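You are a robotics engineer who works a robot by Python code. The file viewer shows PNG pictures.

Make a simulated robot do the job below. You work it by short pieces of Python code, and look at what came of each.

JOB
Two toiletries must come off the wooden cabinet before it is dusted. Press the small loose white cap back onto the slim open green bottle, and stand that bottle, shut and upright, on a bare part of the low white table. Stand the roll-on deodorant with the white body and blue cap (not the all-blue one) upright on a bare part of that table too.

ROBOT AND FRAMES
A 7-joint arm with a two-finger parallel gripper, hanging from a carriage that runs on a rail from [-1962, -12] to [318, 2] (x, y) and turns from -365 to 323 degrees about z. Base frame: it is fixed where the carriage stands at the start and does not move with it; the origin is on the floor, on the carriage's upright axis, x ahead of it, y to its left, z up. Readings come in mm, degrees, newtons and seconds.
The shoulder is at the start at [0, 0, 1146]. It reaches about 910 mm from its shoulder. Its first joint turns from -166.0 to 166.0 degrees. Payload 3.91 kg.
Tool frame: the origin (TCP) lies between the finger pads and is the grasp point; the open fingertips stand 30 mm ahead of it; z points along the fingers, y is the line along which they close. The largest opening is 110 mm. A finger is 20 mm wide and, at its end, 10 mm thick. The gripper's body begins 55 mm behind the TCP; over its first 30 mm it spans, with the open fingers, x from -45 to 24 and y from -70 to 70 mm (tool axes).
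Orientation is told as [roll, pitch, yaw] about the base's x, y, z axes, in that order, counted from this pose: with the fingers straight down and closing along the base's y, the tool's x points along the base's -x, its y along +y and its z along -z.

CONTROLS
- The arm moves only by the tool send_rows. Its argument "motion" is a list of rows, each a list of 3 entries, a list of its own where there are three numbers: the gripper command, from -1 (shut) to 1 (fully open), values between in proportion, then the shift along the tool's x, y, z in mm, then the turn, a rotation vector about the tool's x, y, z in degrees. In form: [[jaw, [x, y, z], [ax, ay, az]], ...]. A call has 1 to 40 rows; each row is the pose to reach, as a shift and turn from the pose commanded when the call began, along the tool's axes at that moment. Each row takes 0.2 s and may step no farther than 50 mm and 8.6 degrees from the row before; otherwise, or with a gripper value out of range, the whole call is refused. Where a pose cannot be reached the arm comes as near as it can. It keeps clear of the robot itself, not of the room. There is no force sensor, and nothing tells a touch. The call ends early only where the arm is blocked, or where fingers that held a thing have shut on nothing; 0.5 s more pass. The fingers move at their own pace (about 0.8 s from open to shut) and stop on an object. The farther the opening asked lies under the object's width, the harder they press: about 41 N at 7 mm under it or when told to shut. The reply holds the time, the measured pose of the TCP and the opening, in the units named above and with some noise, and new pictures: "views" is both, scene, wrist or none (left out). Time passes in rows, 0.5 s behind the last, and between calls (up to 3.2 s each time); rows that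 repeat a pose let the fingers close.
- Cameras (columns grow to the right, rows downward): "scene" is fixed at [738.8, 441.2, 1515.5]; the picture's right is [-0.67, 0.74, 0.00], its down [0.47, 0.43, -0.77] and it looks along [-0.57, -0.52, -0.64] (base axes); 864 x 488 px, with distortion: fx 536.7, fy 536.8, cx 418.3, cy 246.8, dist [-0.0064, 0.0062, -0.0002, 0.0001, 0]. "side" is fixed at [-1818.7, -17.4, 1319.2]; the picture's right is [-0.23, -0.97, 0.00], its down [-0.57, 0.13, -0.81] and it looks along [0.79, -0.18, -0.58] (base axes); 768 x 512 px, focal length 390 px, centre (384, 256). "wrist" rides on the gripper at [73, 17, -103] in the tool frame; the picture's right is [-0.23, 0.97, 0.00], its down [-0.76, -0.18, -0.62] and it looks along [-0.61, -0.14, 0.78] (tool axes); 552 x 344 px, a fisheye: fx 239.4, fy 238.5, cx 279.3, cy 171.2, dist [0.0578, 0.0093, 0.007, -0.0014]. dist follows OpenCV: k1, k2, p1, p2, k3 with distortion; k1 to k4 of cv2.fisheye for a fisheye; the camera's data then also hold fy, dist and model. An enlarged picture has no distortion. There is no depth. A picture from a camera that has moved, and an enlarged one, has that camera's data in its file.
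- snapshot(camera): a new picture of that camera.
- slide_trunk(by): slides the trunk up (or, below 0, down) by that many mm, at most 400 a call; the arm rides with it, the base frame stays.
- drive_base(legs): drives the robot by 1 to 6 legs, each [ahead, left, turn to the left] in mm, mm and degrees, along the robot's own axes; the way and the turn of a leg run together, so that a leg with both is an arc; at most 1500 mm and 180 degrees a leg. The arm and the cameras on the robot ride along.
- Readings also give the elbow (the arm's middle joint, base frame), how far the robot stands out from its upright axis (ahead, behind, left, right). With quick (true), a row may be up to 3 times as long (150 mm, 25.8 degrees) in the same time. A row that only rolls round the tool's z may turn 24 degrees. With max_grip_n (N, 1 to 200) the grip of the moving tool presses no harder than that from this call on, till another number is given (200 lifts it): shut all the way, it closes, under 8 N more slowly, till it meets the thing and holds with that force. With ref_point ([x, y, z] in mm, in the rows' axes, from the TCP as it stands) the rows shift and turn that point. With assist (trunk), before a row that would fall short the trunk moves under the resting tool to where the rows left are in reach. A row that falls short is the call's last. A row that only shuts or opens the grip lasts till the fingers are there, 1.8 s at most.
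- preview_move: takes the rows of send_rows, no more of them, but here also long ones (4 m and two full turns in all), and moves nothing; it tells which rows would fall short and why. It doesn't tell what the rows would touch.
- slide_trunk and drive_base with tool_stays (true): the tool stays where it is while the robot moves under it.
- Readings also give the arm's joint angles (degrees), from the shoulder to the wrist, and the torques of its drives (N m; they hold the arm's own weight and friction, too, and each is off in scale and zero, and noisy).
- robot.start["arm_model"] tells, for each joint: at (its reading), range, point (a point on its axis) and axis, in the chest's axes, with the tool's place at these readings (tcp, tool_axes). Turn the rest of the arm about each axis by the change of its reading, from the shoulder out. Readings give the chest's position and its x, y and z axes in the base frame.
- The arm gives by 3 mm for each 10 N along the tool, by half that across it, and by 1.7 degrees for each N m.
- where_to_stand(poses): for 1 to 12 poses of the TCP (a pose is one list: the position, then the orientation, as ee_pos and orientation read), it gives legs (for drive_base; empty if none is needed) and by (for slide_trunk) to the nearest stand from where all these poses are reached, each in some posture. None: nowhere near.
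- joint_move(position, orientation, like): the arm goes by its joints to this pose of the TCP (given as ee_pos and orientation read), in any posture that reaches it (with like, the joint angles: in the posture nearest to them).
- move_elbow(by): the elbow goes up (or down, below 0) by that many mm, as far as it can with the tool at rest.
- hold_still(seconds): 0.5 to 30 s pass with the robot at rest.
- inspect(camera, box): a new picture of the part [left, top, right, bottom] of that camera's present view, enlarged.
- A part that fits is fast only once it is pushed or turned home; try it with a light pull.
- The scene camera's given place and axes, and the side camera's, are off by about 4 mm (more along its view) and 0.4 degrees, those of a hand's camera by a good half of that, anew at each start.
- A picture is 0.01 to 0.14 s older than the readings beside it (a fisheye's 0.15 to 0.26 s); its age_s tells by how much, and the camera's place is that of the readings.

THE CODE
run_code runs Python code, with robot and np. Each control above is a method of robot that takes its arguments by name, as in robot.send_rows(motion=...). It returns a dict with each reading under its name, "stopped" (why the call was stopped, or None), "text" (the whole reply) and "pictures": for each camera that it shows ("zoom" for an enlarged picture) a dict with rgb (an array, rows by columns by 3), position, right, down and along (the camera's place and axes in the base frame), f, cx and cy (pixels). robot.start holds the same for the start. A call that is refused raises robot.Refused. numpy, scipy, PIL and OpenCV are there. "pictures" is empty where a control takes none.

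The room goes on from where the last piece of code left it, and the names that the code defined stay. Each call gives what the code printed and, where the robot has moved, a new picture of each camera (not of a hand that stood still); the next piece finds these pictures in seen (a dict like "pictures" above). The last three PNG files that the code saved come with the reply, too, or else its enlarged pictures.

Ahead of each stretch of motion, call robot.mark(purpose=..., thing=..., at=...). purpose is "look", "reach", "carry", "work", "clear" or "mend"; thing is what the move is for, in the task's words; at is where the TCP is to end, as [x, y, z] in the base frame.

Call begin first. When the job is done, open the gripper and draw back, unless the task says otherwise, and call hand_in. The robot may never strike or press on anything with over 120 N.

Request:
begin()

```text
The code runs in /workdir/runs/start0.
time_s: 0.0
ee_pos: [346.9, -385.1, 972.4]
orientation: [0.0, 0.0, 0.1]
finger_gap: 110.1
joint angles: [5.5, 70.5, 65.8, 97.0, -71.7, -115.2, -94.2]
joint torques: [-0.37, 17.88, -9.95, 3.1, 0.1, 0.24, -0.15]
elbow: [332.3, -66.7, 1045.5]
trunk travel left (down, up): [-148.0, 432.0]
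robot x, y, heading: [-1.1, 0.4, -0.1]
stands out: [425.0, 94.0, 94.0, 455.0]
chest position: [-0.4, -0.1, 1147.3]
chest axes: [[1.0, 0.0, 0.0], [0.0, 1.0, 0.0], [0.0, 0.0, 1.0]]
at 0 s; pictures: scene, wrist, side
```

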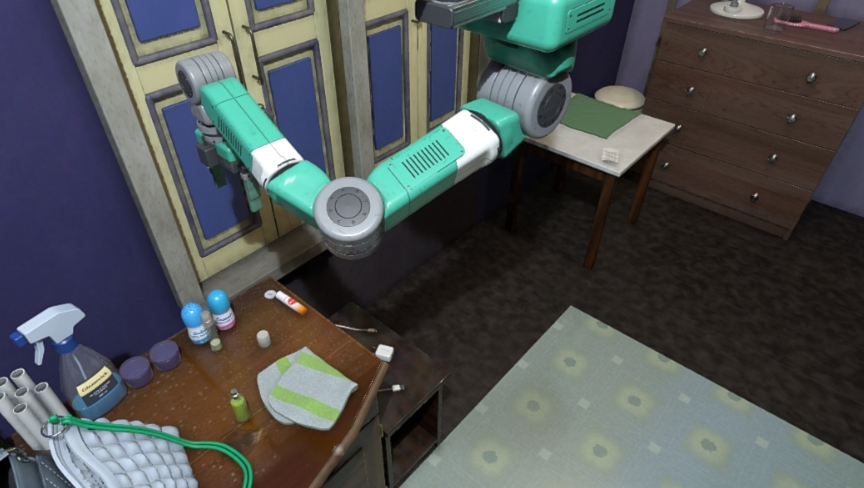

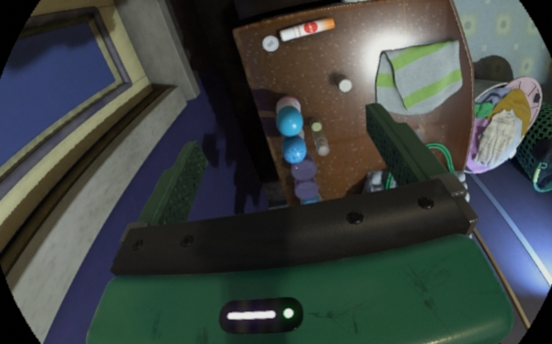

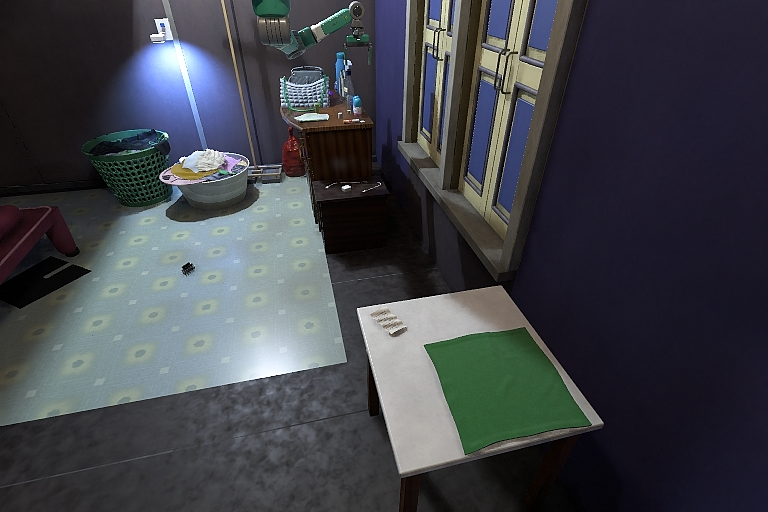

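```python
import pickle
print(robot.start.keys())
print(robot.start['arm_model'])
for k,v in robot.start['pictures'].items():
    print(k,{a:(b if a!='rgb' else b.shape) for a,b in v.items()})
z1=robot.inspect(camera='scene',box=[160,270,320,430])
z2=robot.inspect(camera='side',box=[295,75,375,135])
z3=robot.inspect(camera='wrist',box=[240,10,480,210])
for z in (z1,z2,z3):
    print({a:(b if a!='rgb' else b.shape) for a,b in z['pictures']['zoom'].items()})
```

```text
dict_keys(['stopped', 'text', 'time_s', 'ee_pos', 'orientation', 'finger_gap', 'joint angles', 'joint torques', 'elbow', 'trunk travel left (down, up)', 'robot x, y, heading', 'stands out', 'chest position', 'chest axes', 'pictures', 'arm_model'])
{'at': [5.52, 70.5, 65.78, 97.04, -71.74, -115.17, -94.21], 'range': [[-164.0, 164.0], [-66.0, 124.0], [-147.0, 147.0], [2.0, 147.0], [-164.0, 164.0], [-115.0, 115.0], [-172.0, 172.0]], 'point': [[0.0, 0.0, 102.8], [0.0, 0.0, 0.0], [100.1, -9.7, -35.6], [335.5, -66.8, -104.2], [363.3, -173.9, -68.0], [347.6, -385.3, 31.4], [347.6, -385.3, -38.6]], 'axis': [[0.0, 0.0, -1.0], [-0.0961, -0.9954, 0.0], [0.9383, -0.0906, -0.3338], [-0.3424, -0.379, -0.8597], [-0.0668, -0.9029, 0.4246], [-0.9973, 0.0739, 0.0002], [-0.0002, 0.0007, -1.0]], 'slides': [False, False, False, False, False, False, False], 'tcp': [347.6, -385.2, -173.6], 'tool_axes': [[-1.0, 0.0004, 0.0002], [0.0004, 1.0, 0.0007], [-0.0002, 0.0007, -1.0]]}
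scene {'position': array([ 738.8,  441.2, 1515.5]), 'right': array([-0.6734,  0.7393,  0.    ]), 'down': array([ 0.4705,  0.4286, -0.7713]), 'along': array([-0.5702, -0.5194, -0.6365]), 'f': 536.7, 'cx': 418.3, 'cy': 246.8, 'fy': 536.8, 'dist': array([-0.0064,  0.0062, -0.0002,  0.0001,  0.    ]), 'model': 'radial', 'age_s': 0.089, 'rgb': (488, 864, 3)}
wrist {'position': array([ 274.3, -368.5, 1076.7]), 'right': array([2.278e-01, 9.738e-01, 4.000e-04]), 'down': array([ 0.7613, -0.1784,  0.6232]), 'along': array([ 0.607 , -0.1416, -0.782 ]), 'f': 239.4, 'cx': 279.3, 'cy': 171.2, 'fy': 238.5, 'dist': array([ 0.0578,  0.0093,  0.007 , -0.0014]), 'model': 'fisheye', 'age_s': 0.174, 'rgb': (344, 552, 3)}
side {'position': array([-1818.7,   -17.4,  1319.2]), 'right': array([-0.2268, -0.9739,  0.    ]), 'down': array([-0.5682,  0.1324, -0.8121]), 'along': array([ 0.791 , -0.1842, -0.5835]), 'f': 390.5, 'cx': 384.0, 'cy': 256.0, 'age_s': 0.101, 'rgb': (512, 768, 3)}
{'position': array([ 738.8,  441.2, 1515.5]), 'right': array([-0.6734,  0.7393,  0.    ]), 'down': array([ 0.4705,  0.4286, -0.7713]), 'along': array([-0.5702, -0.5194, -0.6365]), 'f': 1628.2, 'cx': 973.6, 'cy': -70.4, 'age_s': 0.089, 'rgb': (486, 864, 3)}
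{'position': array([-1818.7,   -17.4,  1319.2]), 'right': array([-0.2268, -0.9739,  0.    ]), 'down': array([-0.5682,  0.1324, -0.8121]), 'along': array([ 0.791 , -0.1842, -0.5835]), 'f': 3332.5, 'cx': 802.1, 'cy': 1544.5, 'age_s': 0.101, 'rgb': (512, 768, 3)}
{'position': array([ 274.3, -368.5, 1076.7]), 'right': array([2.278e-01, 9.738e-01, 4.000e-04]), 'down': array([ 0.7613, -0.1784,  0.6232]), 'along': array([ 0.607 , -0.1416, -0.782 ]), 'f': 391.2, 'cx': 73.9, 'cy': 428.7, 'age_s': 0.174, 'rgb': (552, 552, 3)}
at 0 s; pictures: 002_zoom.png, 003_zoom.png, 004_zoom.png
```

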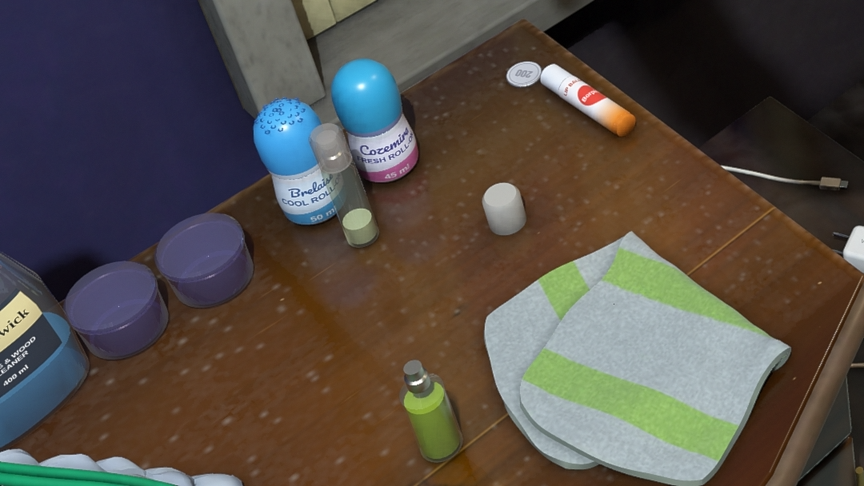

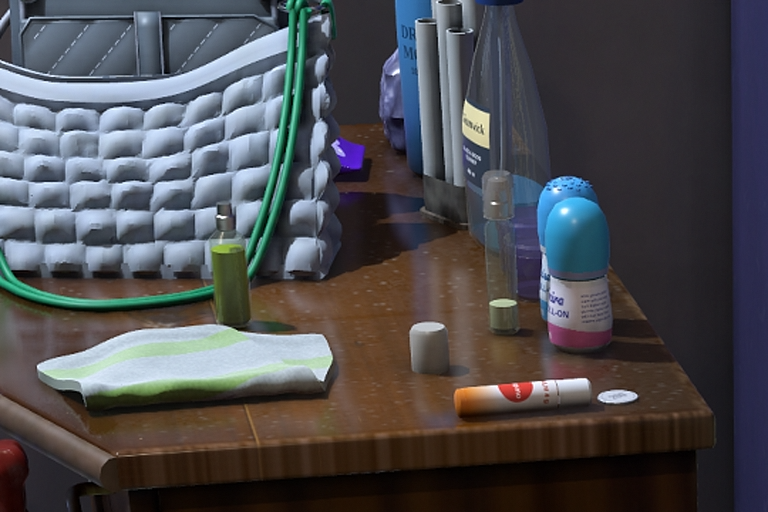

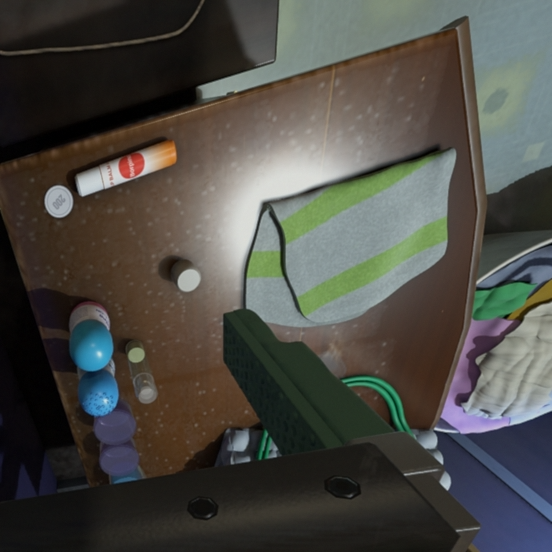

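```python
import cv2
from PIL import Image
def ray(p,u,v):
    if p.get('model')=='fisheye':
        K=np.array([[p['f'],0,p['cx']],[0,p['fy'],p['cy']],[0,0,1]])
        x,y=cv2.fisheye.undistortPoints(np.array([[[u,v]]],float),K,np.array(p['dist'])).ravel()
    elif p.get('model')=='radial':
        K=np.array([[p['f'],0,p['cx']],[0,p['fy'],p['cy']],[0,0,1]])
        x,y=cv2.undistortPoints(np.array([[[u,v]]],float),K,np.array(p['dist'])).ravel()
    else:
        x=(u-p['cx'])/p['f'];y=(v-p['cy'])/p.get('fy',p['f'])
    d=np.array(p['right'])*x+np.array(p['down'])*y+np.array(p['along'])
    return np.array(p['position'],float),d/np.linalg.norm(d)
def proj(p,X):
    X=np.atleast_2d(np.array(X,float))-np.array(p['position'])
    c=np.stack([X@p['right'],X@p['down'],X@p['along']],1)
    if p.get('model')=='fisheye':
        K=np.array([[p['f'],0,p['cx']],[0,p['fy'],p['cy']],[0,0,1]])
        return cv2.fisheye.projectPoints(c[None],np.zeros(3),np.zeros(3),K,np.array(p['dist']))[0].reshape(-1,2)
    if p.get('model')=='radial':
        K=np.array([[p['f'],0,p['cx']],[0,p['fy'],p['cy']],[0,0,1]])
        return cv2.projectPoints(c,np.zeros(3),np.zeros(3),K,np.array(p['dist']))[0].reshape(-1,2)
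    return np.stack([c[:,0]/c[:,2]*p['f']+p['cx'],c[:,1]/c[:,2]*p.get('fy',p['f'])+p['cy']],1)
def tri(*obs):
    A=np.zeros((3,3));b=np.zeros(3);rs=[ray(*o) for o in obs]
    for o,d in rs:
        M=np.eye(3)-np.outer(d,d);A+=M;b+=M@o
    X=np.linalg.solve(A,b)
    return X,[round(float(np.linalg.norm(np.cross(X-o,d))),1) for o,d in rs]
def onz(p,u,v,z):
    o,d=ray(p,u,v);return o+d*(z-o[2])/d[2]
np.set_printoptions(precision=1,suppress=True)
S1,D1,W1=[z['pictures']['zoom'] for z in (z1,z2,z3)]
print('coin',tri((S1,524,74),(D1,617,397),(W1,59,201)),tri((S1,524,74),(W1,59,201)),tri((S1,524,74),(D1,617,397)))
print('captop',tri((S1,502,195),(D1,428,326),(W1,188.5,279)),tri((S1,502,195),(W1,188.5,279)),tri((S1,502,195),(D1,428,326)))
print('bottletop',tri((S1,412.5,367),(D1,224,204)))
print('slimtop',tri((S1,327,134),(D1,497,173),(W1,146,392)))
z4=robot.inspect(camera='scene',box=[180,280,290,360]);S2=z4['pictures']['zoom']
z5=robot.inspect(camera='scene',box=[200,375,280,430]);S3=z5['pictures']['zoom']
z6=robot.inspect(camera='side',box=[340,270,620,490]);D2=z6['pictures']['zoom']
```

```text
coin (array([ 327.2, -393. ,  664.6]), [5.8, 2.7, 3.8]) (array([ 326.9, -393.1,  660.9]), [4.5, 4.5]) (array([ 324.5, -391.5,  664.8]), [3.8, 3.8])
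captop (array([ 417.1, -285. ,  690.3]), [6.4, 3.6, 3.8]) (array([ 417. , -284.8,  685.4]), [4.5, 4.5]) (array([ 415.2, -282.8,  691.1]), [4.7, 4.7])
bottletop (array([ 544.8, -167.1,  743.4]), [4.1, 4.1])
slimtop (array([ 488.7, -345.5,  764.4]), [6.5, 4.9, 2.7])
at 0 s; pictures: 005_zoom.png, 006_zoom.png, 007_zoom.png
```

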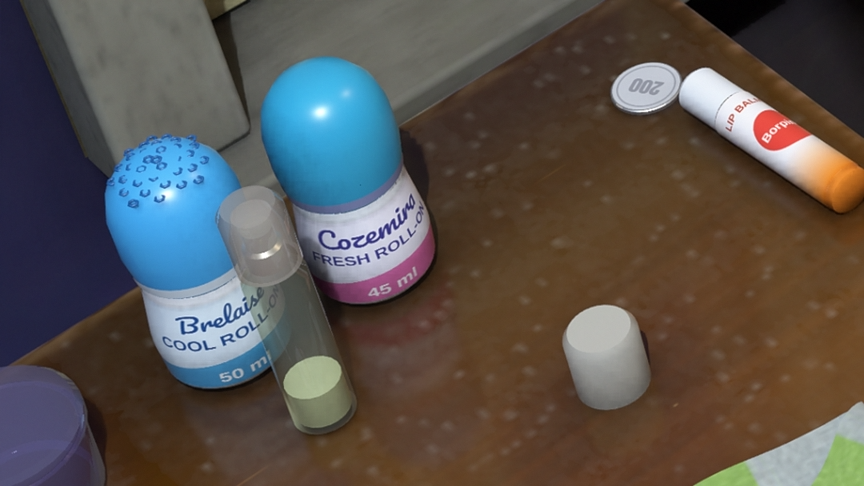

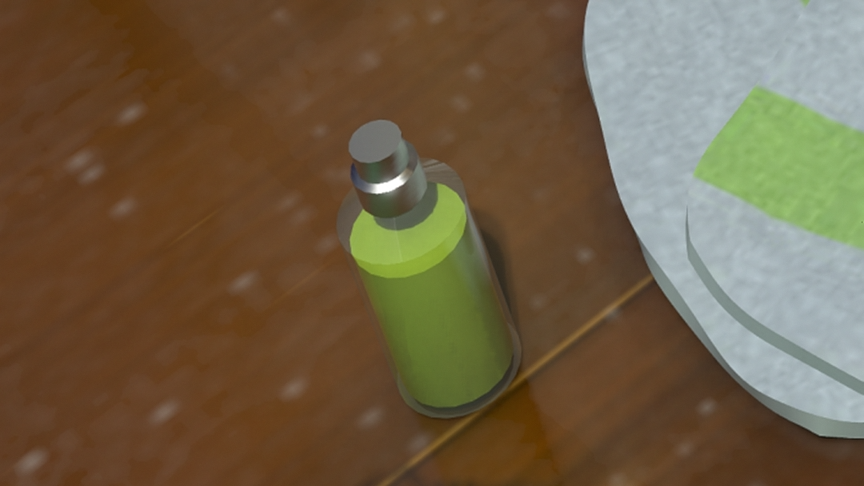

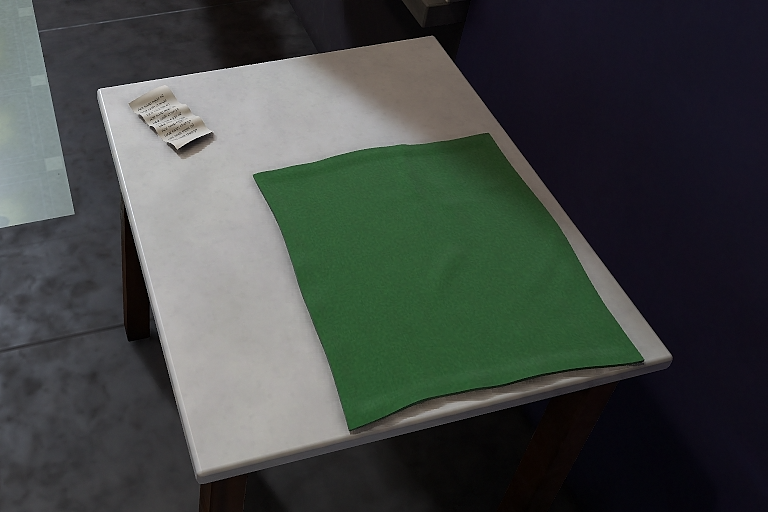

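```python
z=robot.inspect(camera='side',box=[335,88,370,122]);D3=z['pictures']['zoom']
z=robot.inspect(camera='wrist',box=[265,70,365,170]);W2=z['pictures']['zoom']
z=robot.inspect(camera='scene',box=[490,70,700,200]);S4=z['pictures']['zoom']
```

```text
at 0 s; pictures: 008_zoom.png, 009_zoom.png, 010_zoom.png
```

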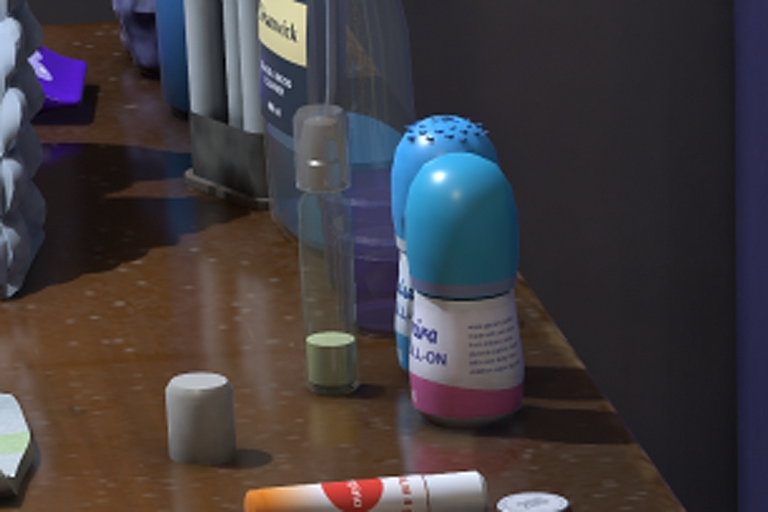

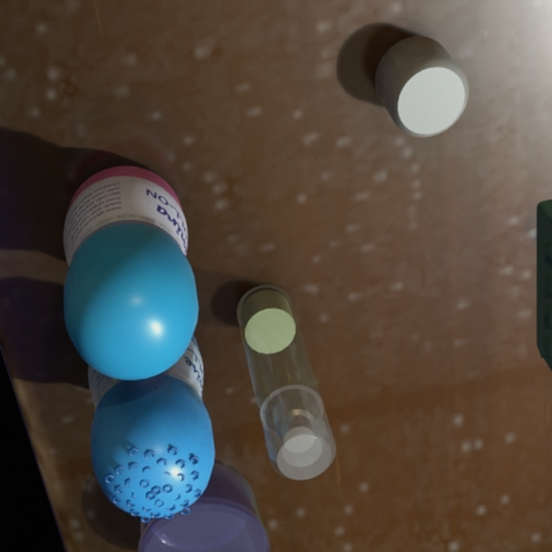

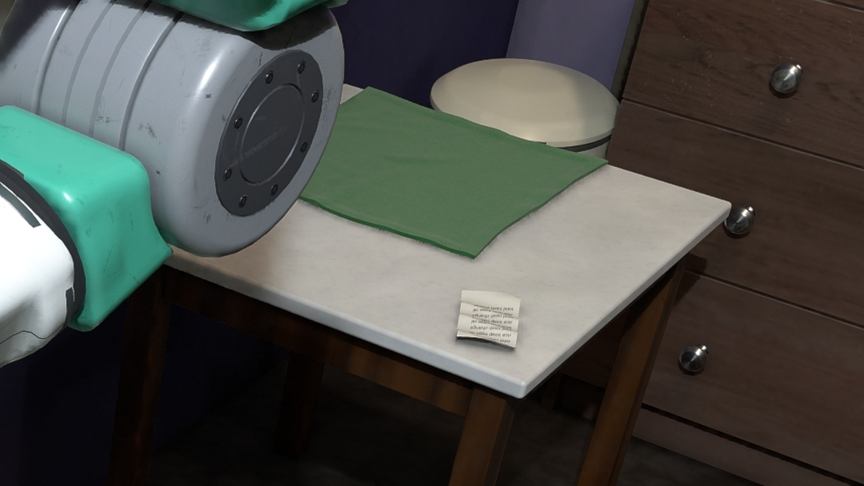

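```python
from scipy.optimize import least_squares
from scipy.spatial.transform import Rotation as Rot
obs={
'coin':[('s',S2,646,87),('d',D1,617.5,396.5),('w',W1,59,201)],
'captop':[('s',S2,598.5,328.5),('d',D3,199,381),('w',W2,432,101)],
'bottop':[('s',S3,375,141),('d',D1,224,204)],
'slimliq':[('s',S2,313,378),('d',D3,331,340),('w',W2,270,330)],
'slimtop':[('s',S2,250,210),('d',D3,320,109),('w',W2,305,453)],
'tA':[('s',S4,524,385),('d',D2,100,89)],
'tB':[('s',S4,730,203),('d',D2,198,473)],
'c1':[('s',S4,474,256),('d',D2,253,175)],
'c2':[('s',S4,608,161),('d',D2,350,430)],
'c3':[('s',S4,368,87),('d',D2,643,361)],
'cabcorner':[('s',S1,524,19),('d',D1,711,411)],
'sock':[('s',S1,631,232),('w',W1,268,203)],
}
for k,o in obs.items(): print(k,tri(*[x[1:] for x in o]))
def corr(p,c):
    q=dict(p);R=Rot.from_rotvec(np.radians(c[3:])).as_matrix()
    B=np.stack([p['right'],p['down'],p['along']],1)
    q['position']=np.array(p['position'])+B@c[:3]
    B2=B@R
    q['right'],q['down'],q['along']=B2.T
    return q
def BA(obs,extra=None):
    names=list(obs)
    X0=np.concatenate([np.zeros(18)]+[tri(*[x[1:] for x in obs[k]])[0] for k in names])
    def res(x):
        C={'s':x[:6],'d':x[6:12],'w':x[12:18]}
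        r=list(x[:6]/[3,3,5,.3,.3,.3])+list(x[6:12]/[3,3,5,.3,.3,.3])+list(x[12:18]/[1.7,1.7,2.5,.17,.17,.17])
        for i,k in enumerate(names):
            X=x[18+3*i:21+3*i]
            for c,p,u,v in obs[k]:
                q=corr(p,C[c]);uv=proj(q,X)[0]
                dist=(X-q['position'])@q['along']
                sig=np.hypot(1.0,(0.6 if c=='w' else 0.2)*p['f']/dist)
                r+=list((uv-[u,v])/sig)
        return np.array(r)
    s=least_squares(res,X0)
    x=s.x
    cov=np.linalg.inv(s.jac.T@s.jac)
    print('cost',s.cost)
    C={'s':x[:6],'d':x[6:12],'w':x[12:18]}
    for c in C: print(c,np.array2string(C[c],precision=2))
    P={k:x[18+3*i:21+3*i] for i,k in enumerate(names)}
    for i,k in enumerate(names): print(k,P[k],np.sqrt(np.diag(cov))[18+3*i:21+3*i])
    return C,P
C,P=BA(obs)
```

```text
coin (array([ 327.2, -393.1,  664.8]), [5.9, 2.9, 3.7])
captop (array([ 418. , -285.3,  690.3]), [5.9, 3.0, 3.6])
bottop (array([ 544.9, -167. ,  743.3]), [4.2, 4.2])
slimliq (array([ 490.7, -345.4,  682. ]), [6.2, 3.3, 3.3])
slimtop (array([ 490.5, -345. ,  764.8]), [6.8, 4.8, 2.5])
tA (array([-957.9, -135.5,  502.4]), [1.8, 1.8])
tB (array([-1452.9,  -136.4,   506.1]), [0.7, 0.7])
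c1 (array([-1146.7,  -284. ,   509.7]), [0.3, 0.3])
c2 (array([-1450.3,  -276.7,   511.5]), [0.2, 0.2])
c3 (array([-1450.2,  -577.4,   509.2]), [2.0, 2.0])
cabcorner (array([ 287.1, -444.9,  662.6]), [4.6, 4.6])
sock (array([ 371.5, -207.6,  668.4]), [3.8, 3.8])
cost 10.699148095299055
s [ 0.12 -0.98 -6.83 -0.21 -0.26  0.22]
d [ 0.04 -0.56  2.47 -0.2   0.05 -0.16]
w [-0.34 -0.87  0.5   0.08 -0.05  0.01]
coin [ 329.9 -395.8  657.7] [2.2 2.  3. ]
captop [ 421.5 -287.2  682.9] [2.2 2.  2.9]
bottop [ 551.  -170.7  734.8] [2.3 2.  3. ]
slimliq [ 495.4 -347.9  674.1] [2.4 2.  3.1]
slimtop [ 495.5 -347.3  757.8] [2.3 2.  2.9]
tA [-953.8 -137.5  493.4] [3.9 2.9 3.3]
tB [-1449.7  -139.4   494.4] [4.1 3.3 4.7]
c1 [-1142.5  -287.5   500.3] [3.9 3.  3.8]
c2 [-1447.2  -280.9   500.3] [4.  3.3 4.6]
c3 [-1447.4  -583.5   498.8] [4.  3.6 4.7]
cabcorner [ 292.6 -449.   655.6] [2.4 2.1 3. ]
sock [ 374.7 -209.5  665.5] [2.2 2.1 3. ]
at 0 s; pictures: none, as the robot has not moved
```

```python
z=robot.inspect(camera='scene',box=[190,150,290,225]);S5=z['pictures']['zoom']
z=robot.inspect(camera='side',box=[338,30,380,70]);D5=z['pictures']['zoom']
z=robot.inspect(camera='wrist',box=[110,60,470,260]);W5=z['pictures']['zoom']
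print(z['text'])
tcp=np.array([347.2,-385.2,973.0])
for sx in (-1,1):
  for y in (-65,-55,55,65):
    X=tcp+[10*sx,y,-30]
    print(sx,y,proj(corr(S5,C['s']),X),proj(corr(D5,C['d']),X),proj(corr(W5,C['w']),X))
```

```text
1.20 times; it has an f, cx and cy of its own
-1 -65 [[332.6 200.3]] [[537.4 433.3]] [[131.9 258.3]]
-1 -55 [[350.6 212.2]] [[512.9 434.3]] [[149.2 254.6]]
-1 55 [[561.6 351.6]] [[239.9 445.3]] [[362.7 208.6]]
-1 65 [[582. 365.]] [[214.8 446.3]] [[384.5 203.9]]
1 -65 [[274.6 227. ]] [[527.5 424.2]] [[148.7 287.4]]
1 -55 [[292.6 239.2]] [[503.2 425.2]] [[164.8 284.2]]
1 55 [[502.6 381.7]] [[232.3 436. ]] [[362.6 245.1]]
1 65 [[522.9 395.5]] [[207.4 437. ]] [[382.6 241.1]]
at 0 s; pictures: 011_zoom.png, 012_zoom.png, 013_zoom.png
```

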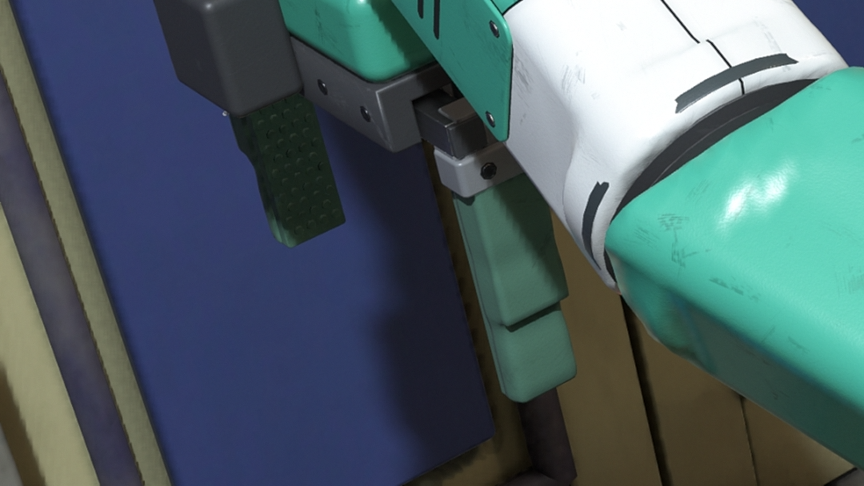

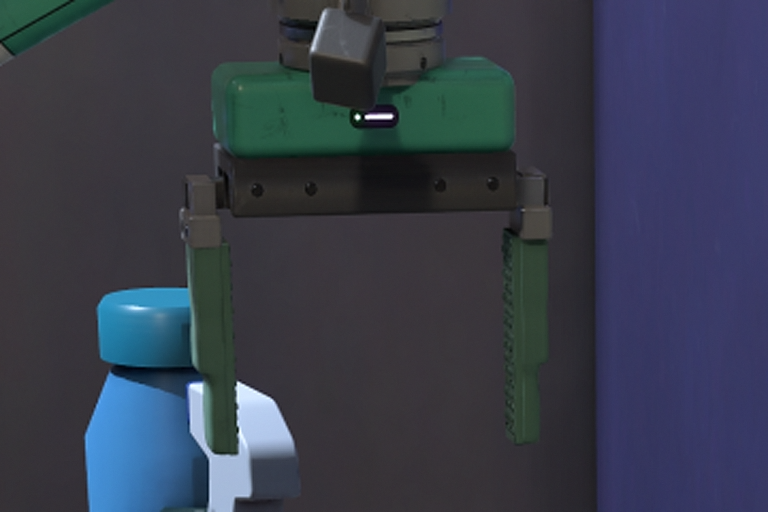

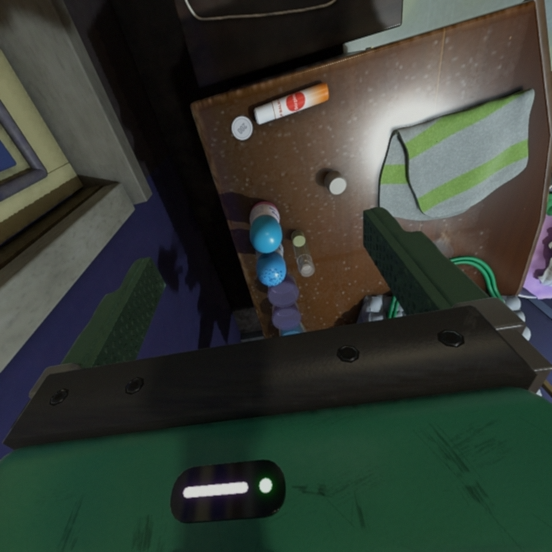

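```python
known=[('s',S5,tcp+[10,-55,-30],291,248),('s',S5,tcp+[-10,-55,-30],346,221),('s',S5,tcp+[10,65,-30],519,405),('s',S5,tcp+[-10,65,-30],578,374),
('d',D5,tcp+[-10,-65,-30],539,443),('d',D5,tcp+[-10,-55,-30],514,444),('d',D5,tcp+[-10,55,-30],238,454),('d',D5,tcp+[-10,65,-30],214,455),
('w',W5,tcp+[-10,55,-30],362.5,211),('w',W5,tcp+[-10,-55,-30],150,256.5),('w',W5,tcp+[10,55,-30],363,246),('w',W5,tcp+[10,-55,-30],165,285)]
def BA(obs,known):
    names=list(obs)
    X0=np.concatenate([np.zeros(18)]+[tri(*[x[1:] for x in obs[k]])[0] for k in names])
    def res(x):
        C={'s':x[:6],'d':x[6:12],'w':x[12:18]}
        r=list(x[:6]/[3,3,6,.3,.3,.3])+list(x[6:12]/[3,3,6,.3,.3,.3])+list(x[12:18]/[1.7,1.7,3,.2,.2,.2])
        for i,k in enumerate(names):
            X=x[18+3*i:21+3*i]
            for c,p,u,v in obs[k]:
                q=corr(p,C[c]);uv=proj(q,X)[0]
                dist=(X-q['position'])@q['along']
                sig=np.hypot(1.0,(0.6 if c=='w' else 0.2)*p['f']/dist)
                r+=list((uv-[u,v])/sig)
        for c,p,X,u,v in known:
            q=corr(p,C[c]);uv=proj(q,X)[0]
            dist=(X-q['position'])@q['along']
            sig=np.hypot(1.0,1.2*p['f']/dist)
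            r+=list((uv-[u,v])/sig)
        return np.array(r)
    s=least_squares(res,X0)
    x=s.x
    cov=np.linalg.inv(s.jac.T@s.jac)
    print('cost',s.cost)
    C={'s':x[:6],'d':x[6:12],'w':x[12:18]}
    for c in C: print(c,np.array2string(C[c],precision=2))
    P={k:x[18+3*i:21+3*i] for i,k in enumerate(names)}
    for i,k in enumerate(names): print(k,P[k],np.sqrt(np.diag(cov))[18+3*i:21+3*i])
    return C,P
C,P=BA(obs,known)
def circ(c,r,z,n=48):
    a=np.linspace(0,2*np.pi,n,endpoint=False)
    return np.stack([c[0]+r*np.cos(a),c[1]+r*np.sin(a),np.full(n,z)],1)
def overlay(p,cam,curves,name,crop=None,scale=1):
    q=corr(p,C[cam]) if cam else p
    im=np.ascontiguousarray(p['rgb']).copy()
    if scale!=1: im=cv2.resize(im,None,fx=scale,fy=scale,interpolation=cv2.INTER_CUBIC)
    for cu in curves:
        uv=(proj(q,cu)+.5)*scale-.5
        cv2.polylines(im,[np.round(uv*16).astype(np.int32)],True,(255,0,0),1,cv2.LINE_AA,4)
    if crop: im=im[int(crop[1]*scale):int(crop[3]*scale),int(crop[0]*scale):int(crop[2]*scale)]
    if name: Image.fromarray(im).save(name)
    return im
ZC=P['coin'][2]-1.8
cap=P['captop'];bot=P['bottop']
curves=[circ(cap,11.5,ZC),circ(cap,9.5,cap[2]),circ(bot,4.5,bot[2]),circ(bot,12,ZC),circ(bot,12,ZC+56),circ(bot,6.5,bot[2]-8),circ(bot,6.5,bot[2]-17)]
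overlay(S2,'s',curves,'a.png');overlay(S3,'s',curves,'b.png');overlay(D1,'d',curves,'c.png',crop=[170,160,660,400],scale=2)
print(tri((corr(S2,C['s']),328,120),(corr(D3,C['d']),459,205),(corr(W2,C['w']),133,315)))
print(tri((corr(S2,C['s']),170,198),(corr(D3,C['d']),445,167),(corr(W2,C['w']),153,458)))
```

```text
cost 12.889354496276981
s [ 0.48 -1.71 -4.77 -0.11 -0.27  0.31]
d [-0.08 -1.39  1.85 -0.15  0.08 -0.2 ]
w [-0.51 -1.21 -0.81  0.03 -0.03  0.03]
coin [ 328.4 -395.8  661.3] [0.9 0.9 1. ]
captop [ 419.8 -287.4  686.4] [0.9 0.8 0.9]
bottop [ 549.1 -170.9  738.3] [1.  1.  1.1]
slimliq [ 493.4 -348.   677.8] [0.9 0.8 1. ]
slimtop [ 493.5 -347.2  761.2] [0.8 0.7 0.8]
tA [-953.9 -138.2  495.9] [3.8 2.5 2.5]
tB [-1449.6  -140.    496.9] [4.3 3.  3.7]
c1 [-1142.7  -288.    503.1] [3.9 2.6 2.9]
c2 [-1447.1  -281.3   503.1] [4.3 2.9 3.7]
c3 [-1447.4  -583.3   502.3] [4.2 3.2 3.6]
cabcorner [ 291.  -449.   659.2] [1.1 1.  1. ]
sock [ 373.2 -210.1  668.7] [1.1 1.2 1.5]
(array([ 446. , -391.3,  736.2]), [1.0, 0.5, 0.6])
(array([ 500.4, -395.9,  736.7]), [0.4, 0.2, 0.4])
at 0 s; pictures: a.png, b.png, c.png
```

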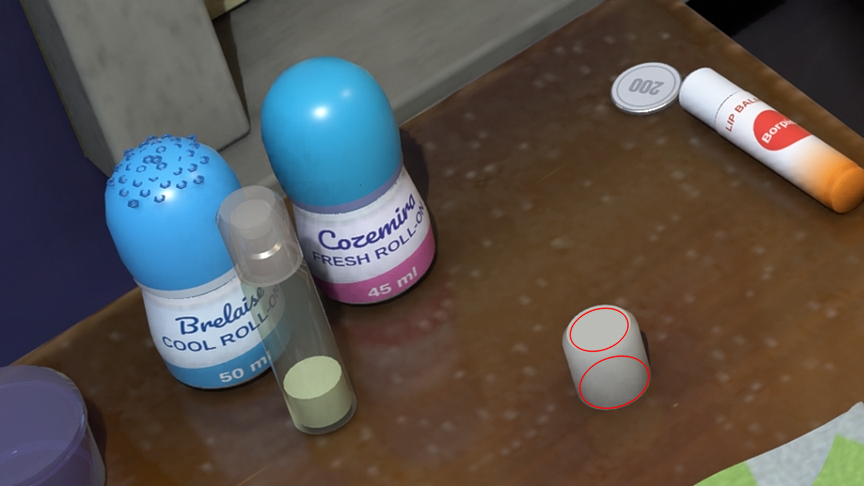

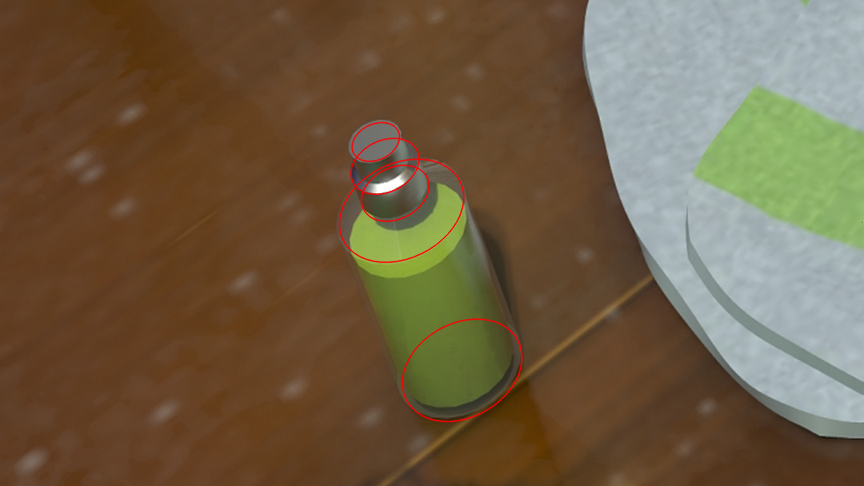

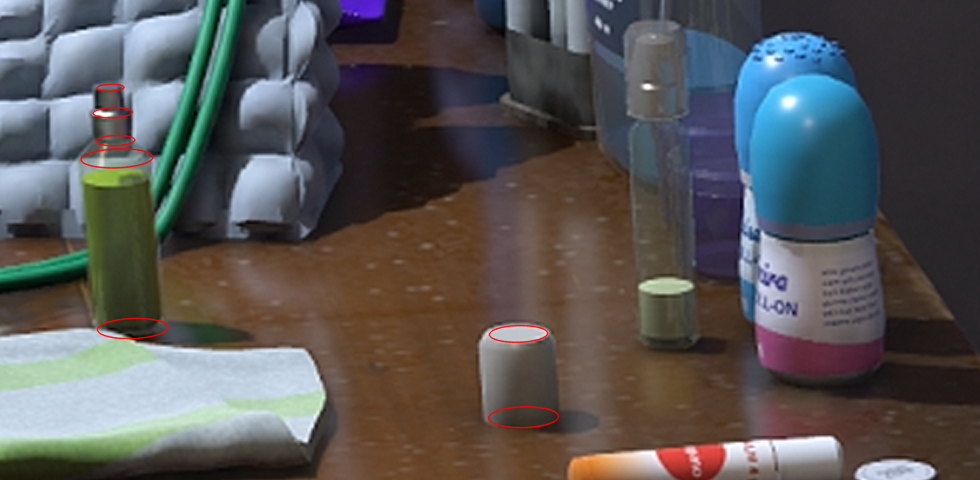

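```python
z=robot.inspect(camera='side',box=[308,94,330,116]);D6=z['pictures']['zoom']
print(z['text'])
overlay(D6,'d',curves,'a.png')
z=robot.inspect(camera='side',box=[270,45,380,135]);D7=z['pictures']['zoom']
z=robot.inspect(camera='scene',box=[0,290,300,488]);S7=z['pictures']['zoom']
Image.fromarray(D7['rgb']).save('b.png');Image.fromarray(S7['rgb']).save('c.png')
```

```text
16.00 times; it has an f, cx and cy of its own
at 0 s; pictures: a.png, b.png, c.png
```

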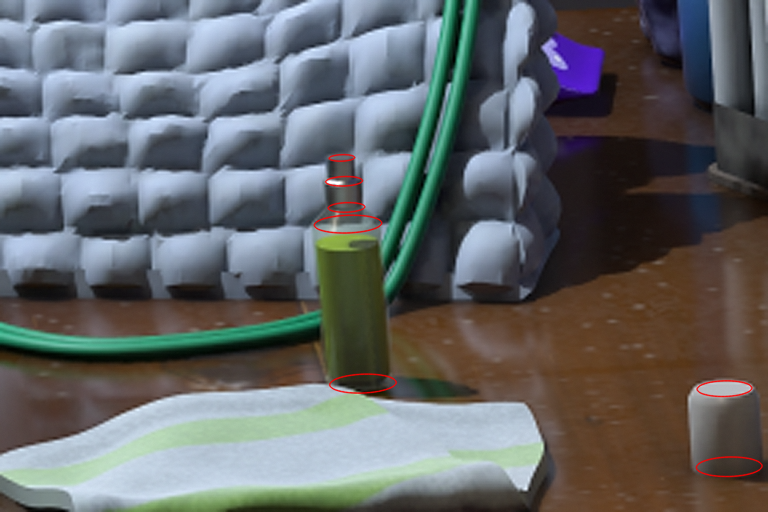

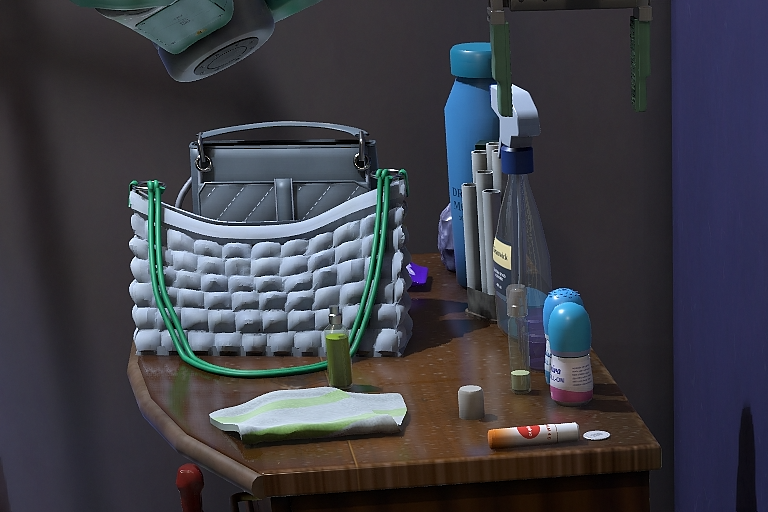

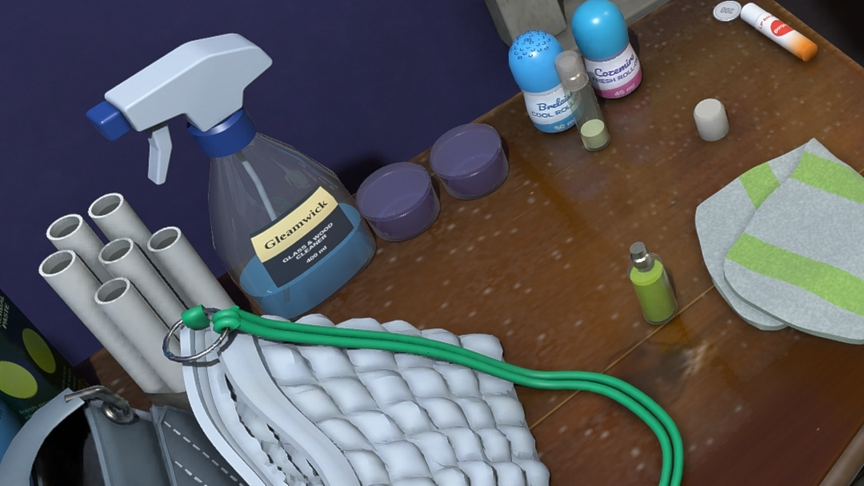

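```python
def big(p,crop,scale,gain=1.0):
    im=p['rgb'][crop[1]:crop[3],crop[0]:crop[2]].astype(float)
    im=np.clip(255*(im/255)**(1/gain),0,255).astype(np.uint8)
    return cv2.resize(im,None,fx=scale,fy=scale,interpolation=cv2.INTER_CUBIC)
a=big(D6,[280,140,420,410],3,1.5);b=overlay(D6,'d',curves,None,[280,140,420,410],3)
Image.fromarray(np.hstack([a,b])).save('a.png')
a=big(S3,[320,100,540,440],2.5,1.3);b=overlay(S3,'s',curves,None,[320,100,540,440],2.5)
Image.fromarray(np.hstack([a,b])).save('b.png')
```

```text
at 0 s; pictures: a.png, b.png
```

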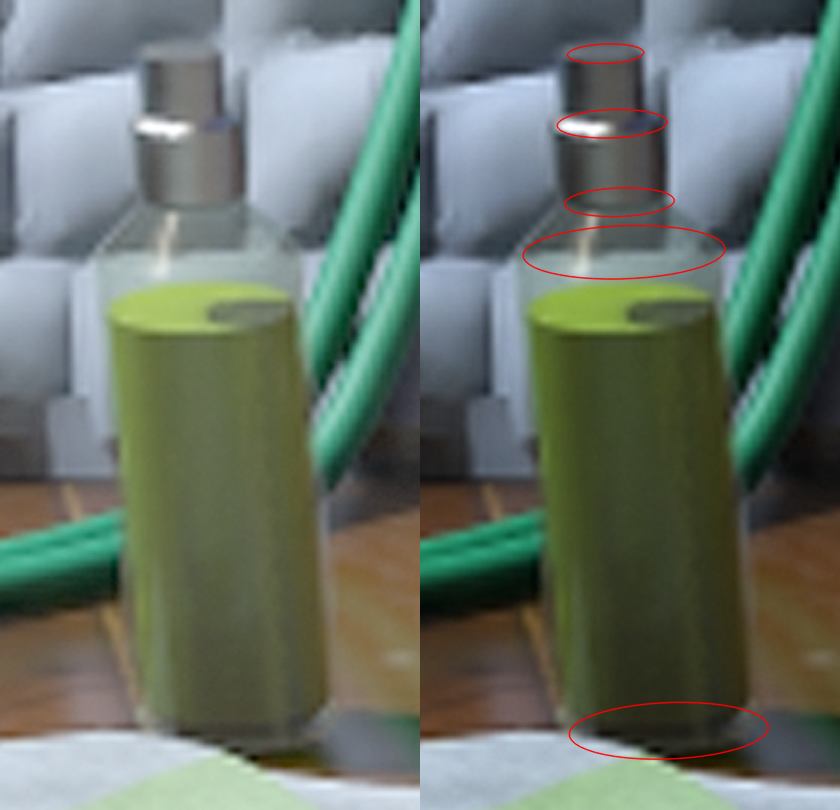

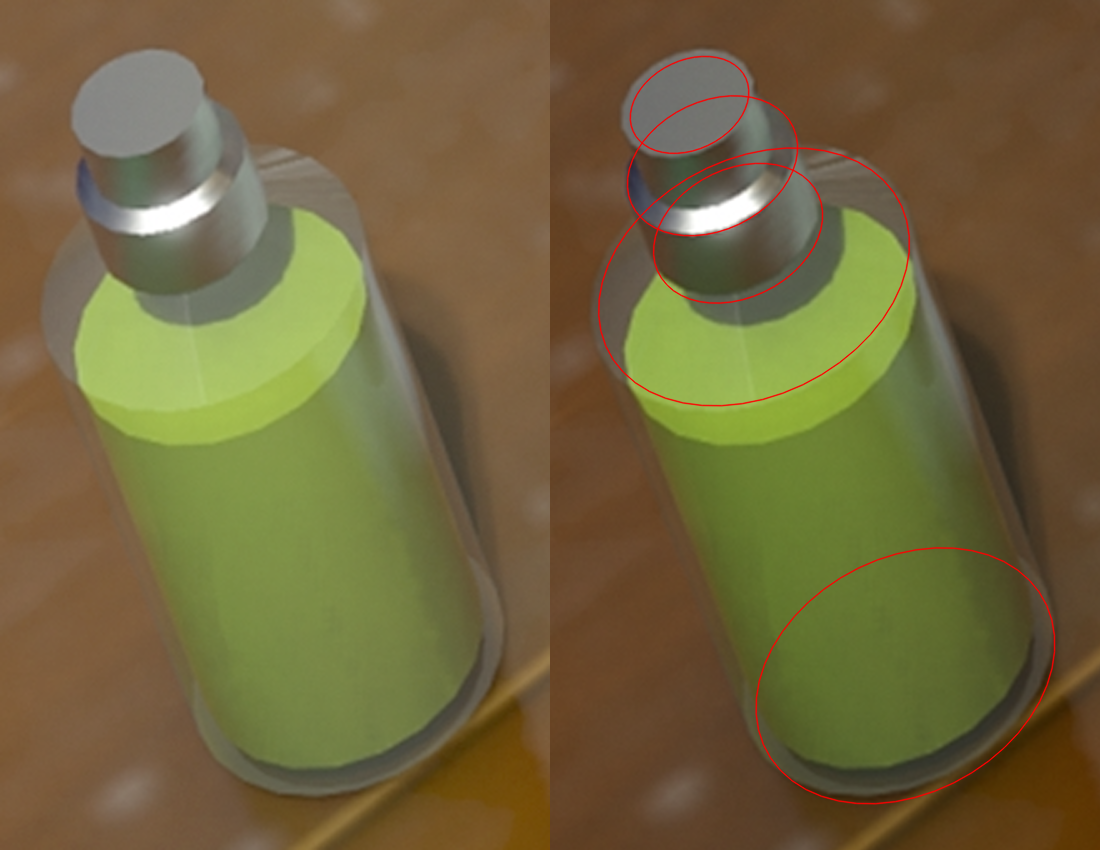

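```python
z=robot.inspect(camera='side',box=[370,0,610,310]);D8=z['pictures']['zoom']
z=robot.inspect(camera='scene',box=[130,0,500,330]);S8=z['pictures']['zoom']
z=robot.inspect(camera='side',box=[385,120,445,170]);D9=z['pictures']['zoom']
cs=lambda p:corr(p,C['s']);cd=lambda p:corr(p,C['d']);cw=lambda p:corr(p,C['w'])
print('bag ring',tri((cs(S7),228,320),(cd(D7),385,175)))
print('strap',onz(cs(S7),680,470,ZC+4),onz(cs(S7),505,360,ZC))
print('spray',tri((cs(S7),220,132),(cd(D7),518,158)))
for n,uv in dict(A=(100,89),B=(198,473),Cc=(671,357),D=(433,37),cl=(490,133),clm=(405,144),clm2=(350,151),r1=(128,103),r2=(166,85),r3=(214,134),r4=(179,152)).items(): print(n,onz(cd(D2),*uv,497))
```

```text
bag ring (array([ 763.8, -250.7,  815.6]), [0.5, 0.5])
strap [610.2 -55.2 663.5] [ 647.4 -220.6  659.5]
spray (array([ 709.9, -386.1,  836.1]), [1.6, 1.6])
A [-954.3 -139.8  497. ]
B [-1449.6  -139.5   497. ]
Cc [-1447.6  -615.6   497. ]
D [-954.4 -612.1  497. ]
cl [-1138.6  -596.    497. ]
clm [-1132.1  -485.5   497. ]
clm2 [-1127.9  -415.6   497. ]
r1 [-987.8 -170.2  497. ]
r2 [-966.1 -225.4  497. ]
r3 [-1064.3  -262.9   497. ]
r4 [-1083.4  -213.7   497. ]
at 0 s; pictures: 017_zoom.png, 018_zoom.png, 019_zoom.png
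```

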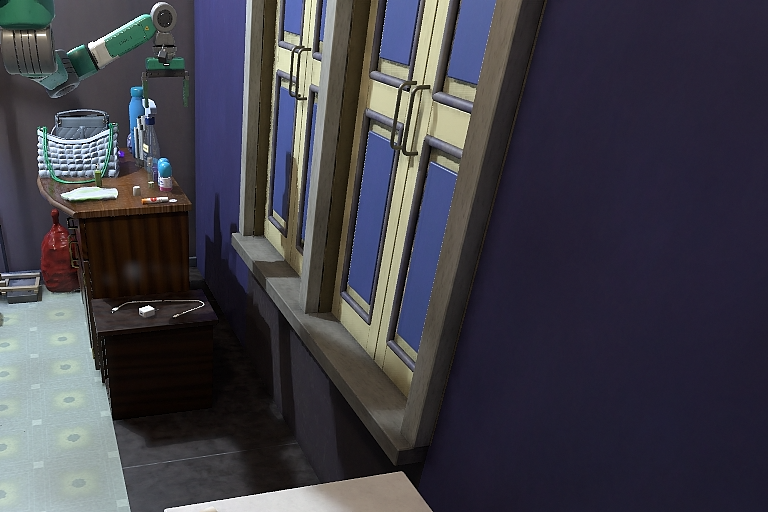

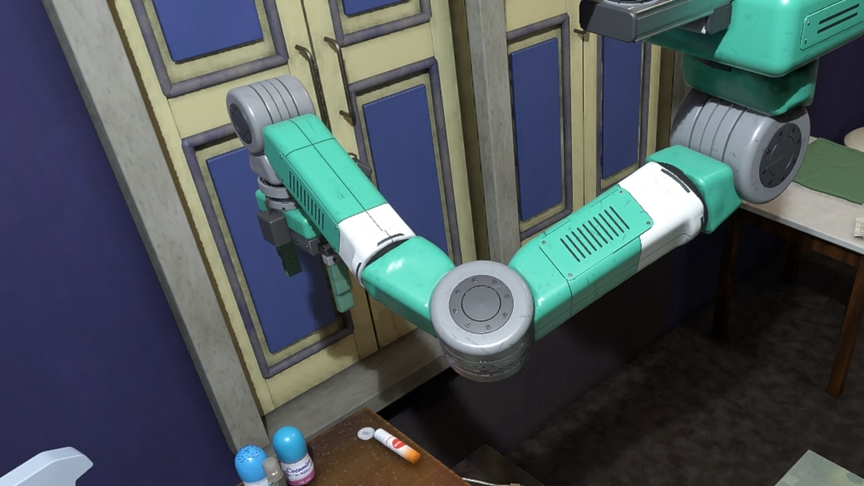

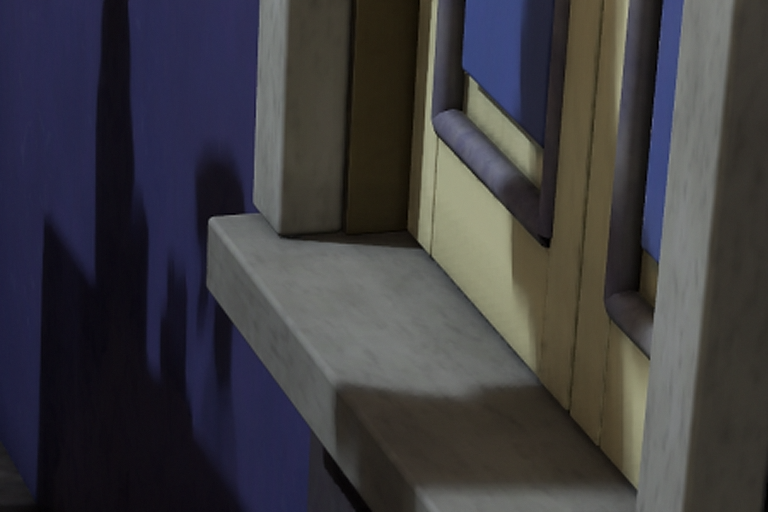

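```python
print('frame foot',tri((cs(S2),248,138),(cd(D9),279,235)))
print('handle top',tri((cs(S8),298,48),(cd(D8),300,46)))
R0=np.diag([-1.,1,-1])
def Rof(o): return Rot.from_euler('xyz',o,degrees=True).as_matrix()@R0
def oof(R): return Rot.from_matrix(R@R0.T).as_euler('xyz',degrees=True)
cmd={'p':np.array([347.2,-385.2,973.0]),'R':Rof([0,0,0]),'jaw':1.0}
def jaw(mm): return float(np.clip(mm/55-1,-1,1))
def rows_of(poses):
    out=[]
    for j,p,R in poses:
        out.append([float(j),[float(v) for v in cmd['R'].T@(np.array(p)-cmd['p'])],[float(v) for v in Rot.from_matrix(cmd['R'].T@R).as_rotvec(degrees=True)]])
    return out
def bez(pts,n=400):
    t=np.linspace(0,1,n)[:,None];P_=[np.array(p,float)[None]*np.ones((n,1)) for p in pts]
    while len(P_)>1: P_=[(1-t)*a+t*b for a,b in zip(P_[:-1],P_[1:])]
    return P_[0]
def path(ctrl,n,R1=None,j1=None,ease='both',start=None,jfrac=0.8):
    st=start or cmd
    B=bez([st['p']]+list(ctrl));s=np.r_[0,np.cumsum(np.linalg.norm(np.diff(B,axis=0),axis=1))]
    t=np.arange(1,n+1)/n
    u={'both':0.25*t+0.75*(1-np.cos(np.pi*t))/2,'lin':t,'out':np.sin(t*np.pi/2),'in':1-np.cos(t*np.pi/2)}[ease]
    R1=st['R'] if R1 is None else R1;j1=st['jaw'] if j1 is None else j1
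    rv=Rot.from_matrix(st['R'].T@R1).as_rotvec()
    return [(st['jaw']+(j1-st['jaw'])*min(1,tt/jfrac),np.array([np.interp(a*s[-1],s,B[:,k]) for k in range(3)]),st['R']@Rot.from_rotvec(rv*a).as_matrix()) for a,tt in zip(u,t)]
def go(poses,**kw):
    r=robot.send_rows(motion=rows_of(poses),**kw)
    print(r['text'])
    if r['stopped'] is None:
        cmd['jaw'],cmd['p'],cmd['R']=poses[-1][0],np.array(poses[-1][1],float),poses[-1][2]
    else: print('STOPPED',r['stopped'])
    print('cmd',cmd['p'],oof(cmd['R']))
    return r
ps=path([[419.8,-287.4,860],[419.8,-287.4,745]],10,j1=jaw(50))
ps2=ps+[(jaw(50),[419.8,-287.4,697],R0),(-1,[419.8,-287.4,790],R0),(-1,[549,-171,790],R0),(-1,[549,-171,740],R0)]
print(robot.preview_move(motion=rows_of(ps2))['text'])
print(robot.where_to_stand(poses=[[419.8,-287.4,697,0,0,0],[549,-171,740,0,0,0],[446,-391,720,0,0,0]])['text'])
```

```text
frame foot (array([ 386.2, -658.8,  499.3]), [0.4, 0.4])
handle top (array([ 117.8, -724.1, 1121.4]), [0.1, 0.1])
every row is in reach
legs: [[69.1, 0.4, 0.0]]
by: -100.0
at 0 s; pictures: scene, wrist, side
```

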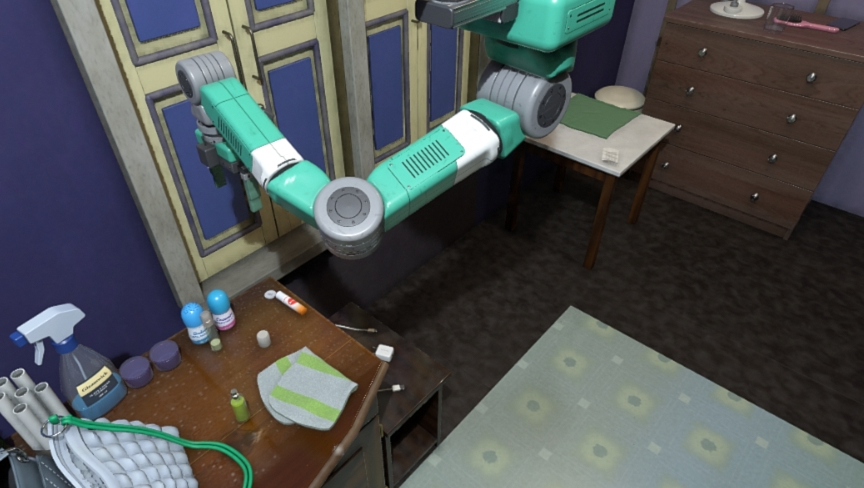

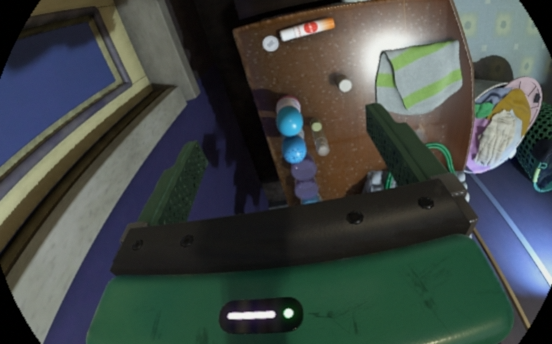

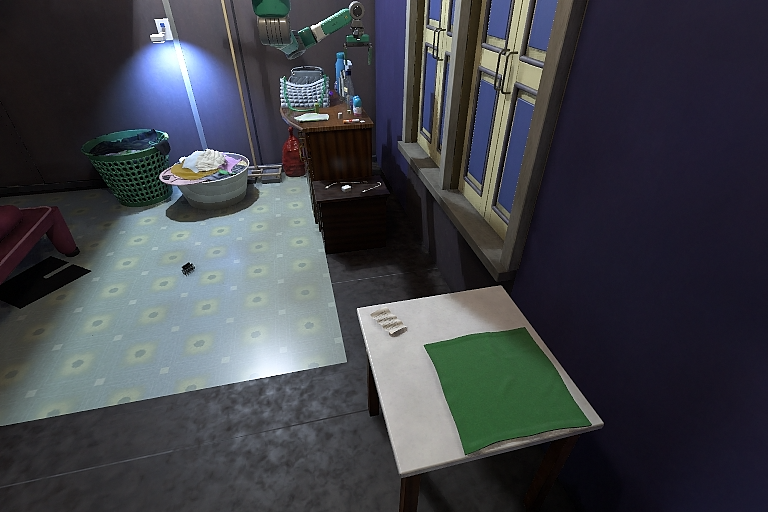

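```python
robot.mark(purpose='reach',thing='small loose white cap',at=[419.8,-287.4,696])
r=go(path([[419.8,-287.4,860],[419.8,-287.4,735]],10,j1=jaw(48)))
def look(cam,X,half):
    base=robot.snapshot(camera=cam)['pictures'][cam]
    u,v=proj(base,X)[0]
    h,w=base['rgb'].shape[:2]
    box=[int(max(0,u-half)),int(max(0,v-half)),int(min(w,u+half)),int(min(h,v+half))]
    return robot.inspect(camera=cam,box=box)['pictures']['zoom']
Wa=look('wrist',[440,-270,700],95);Sa=look('scene',[420,-287,695],35);Da=look('side',[420,-287,700],16)
```

```text
time_s: 2.5
ee_pos: [420.1, -285.7, 735.5]
orientation: [0.0, 0.3, -0.1]
finger_gap: 48.2
joint angles: [-14.0, 64.0, 95.4, 89.6, -64.3, -85.1, -78.0]
joint torques: [-0.53, 16.51, -10.08, 4.38, 0.1, 0.31, -0.19]
elbow: [314.7, 39.5, 985.0]
joints allow a turn about the tool's z of: [250.0, -120.0]
trunk travel left (down, up): [-148.0, 432.0]
robot x, y, heading: [-1.1, 0.4, -0.1]
stands out: [467.0, 94.0, 101.0, 342.0]
chest position: [-0.5, 0.0, 1147.1]
chest axes: [[1.0, 0.0, -0.0001], [0.0, 1.0, 0.0001], [0.0001, -0.0001, 1.0]]
cmd [ 419.8 -287.4  735. ] [0. 0. 0.]
at 2 s; pictures: scene, wrist, side, 025_zoom.png, 027_zoom.png, 029_zoom.png
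```

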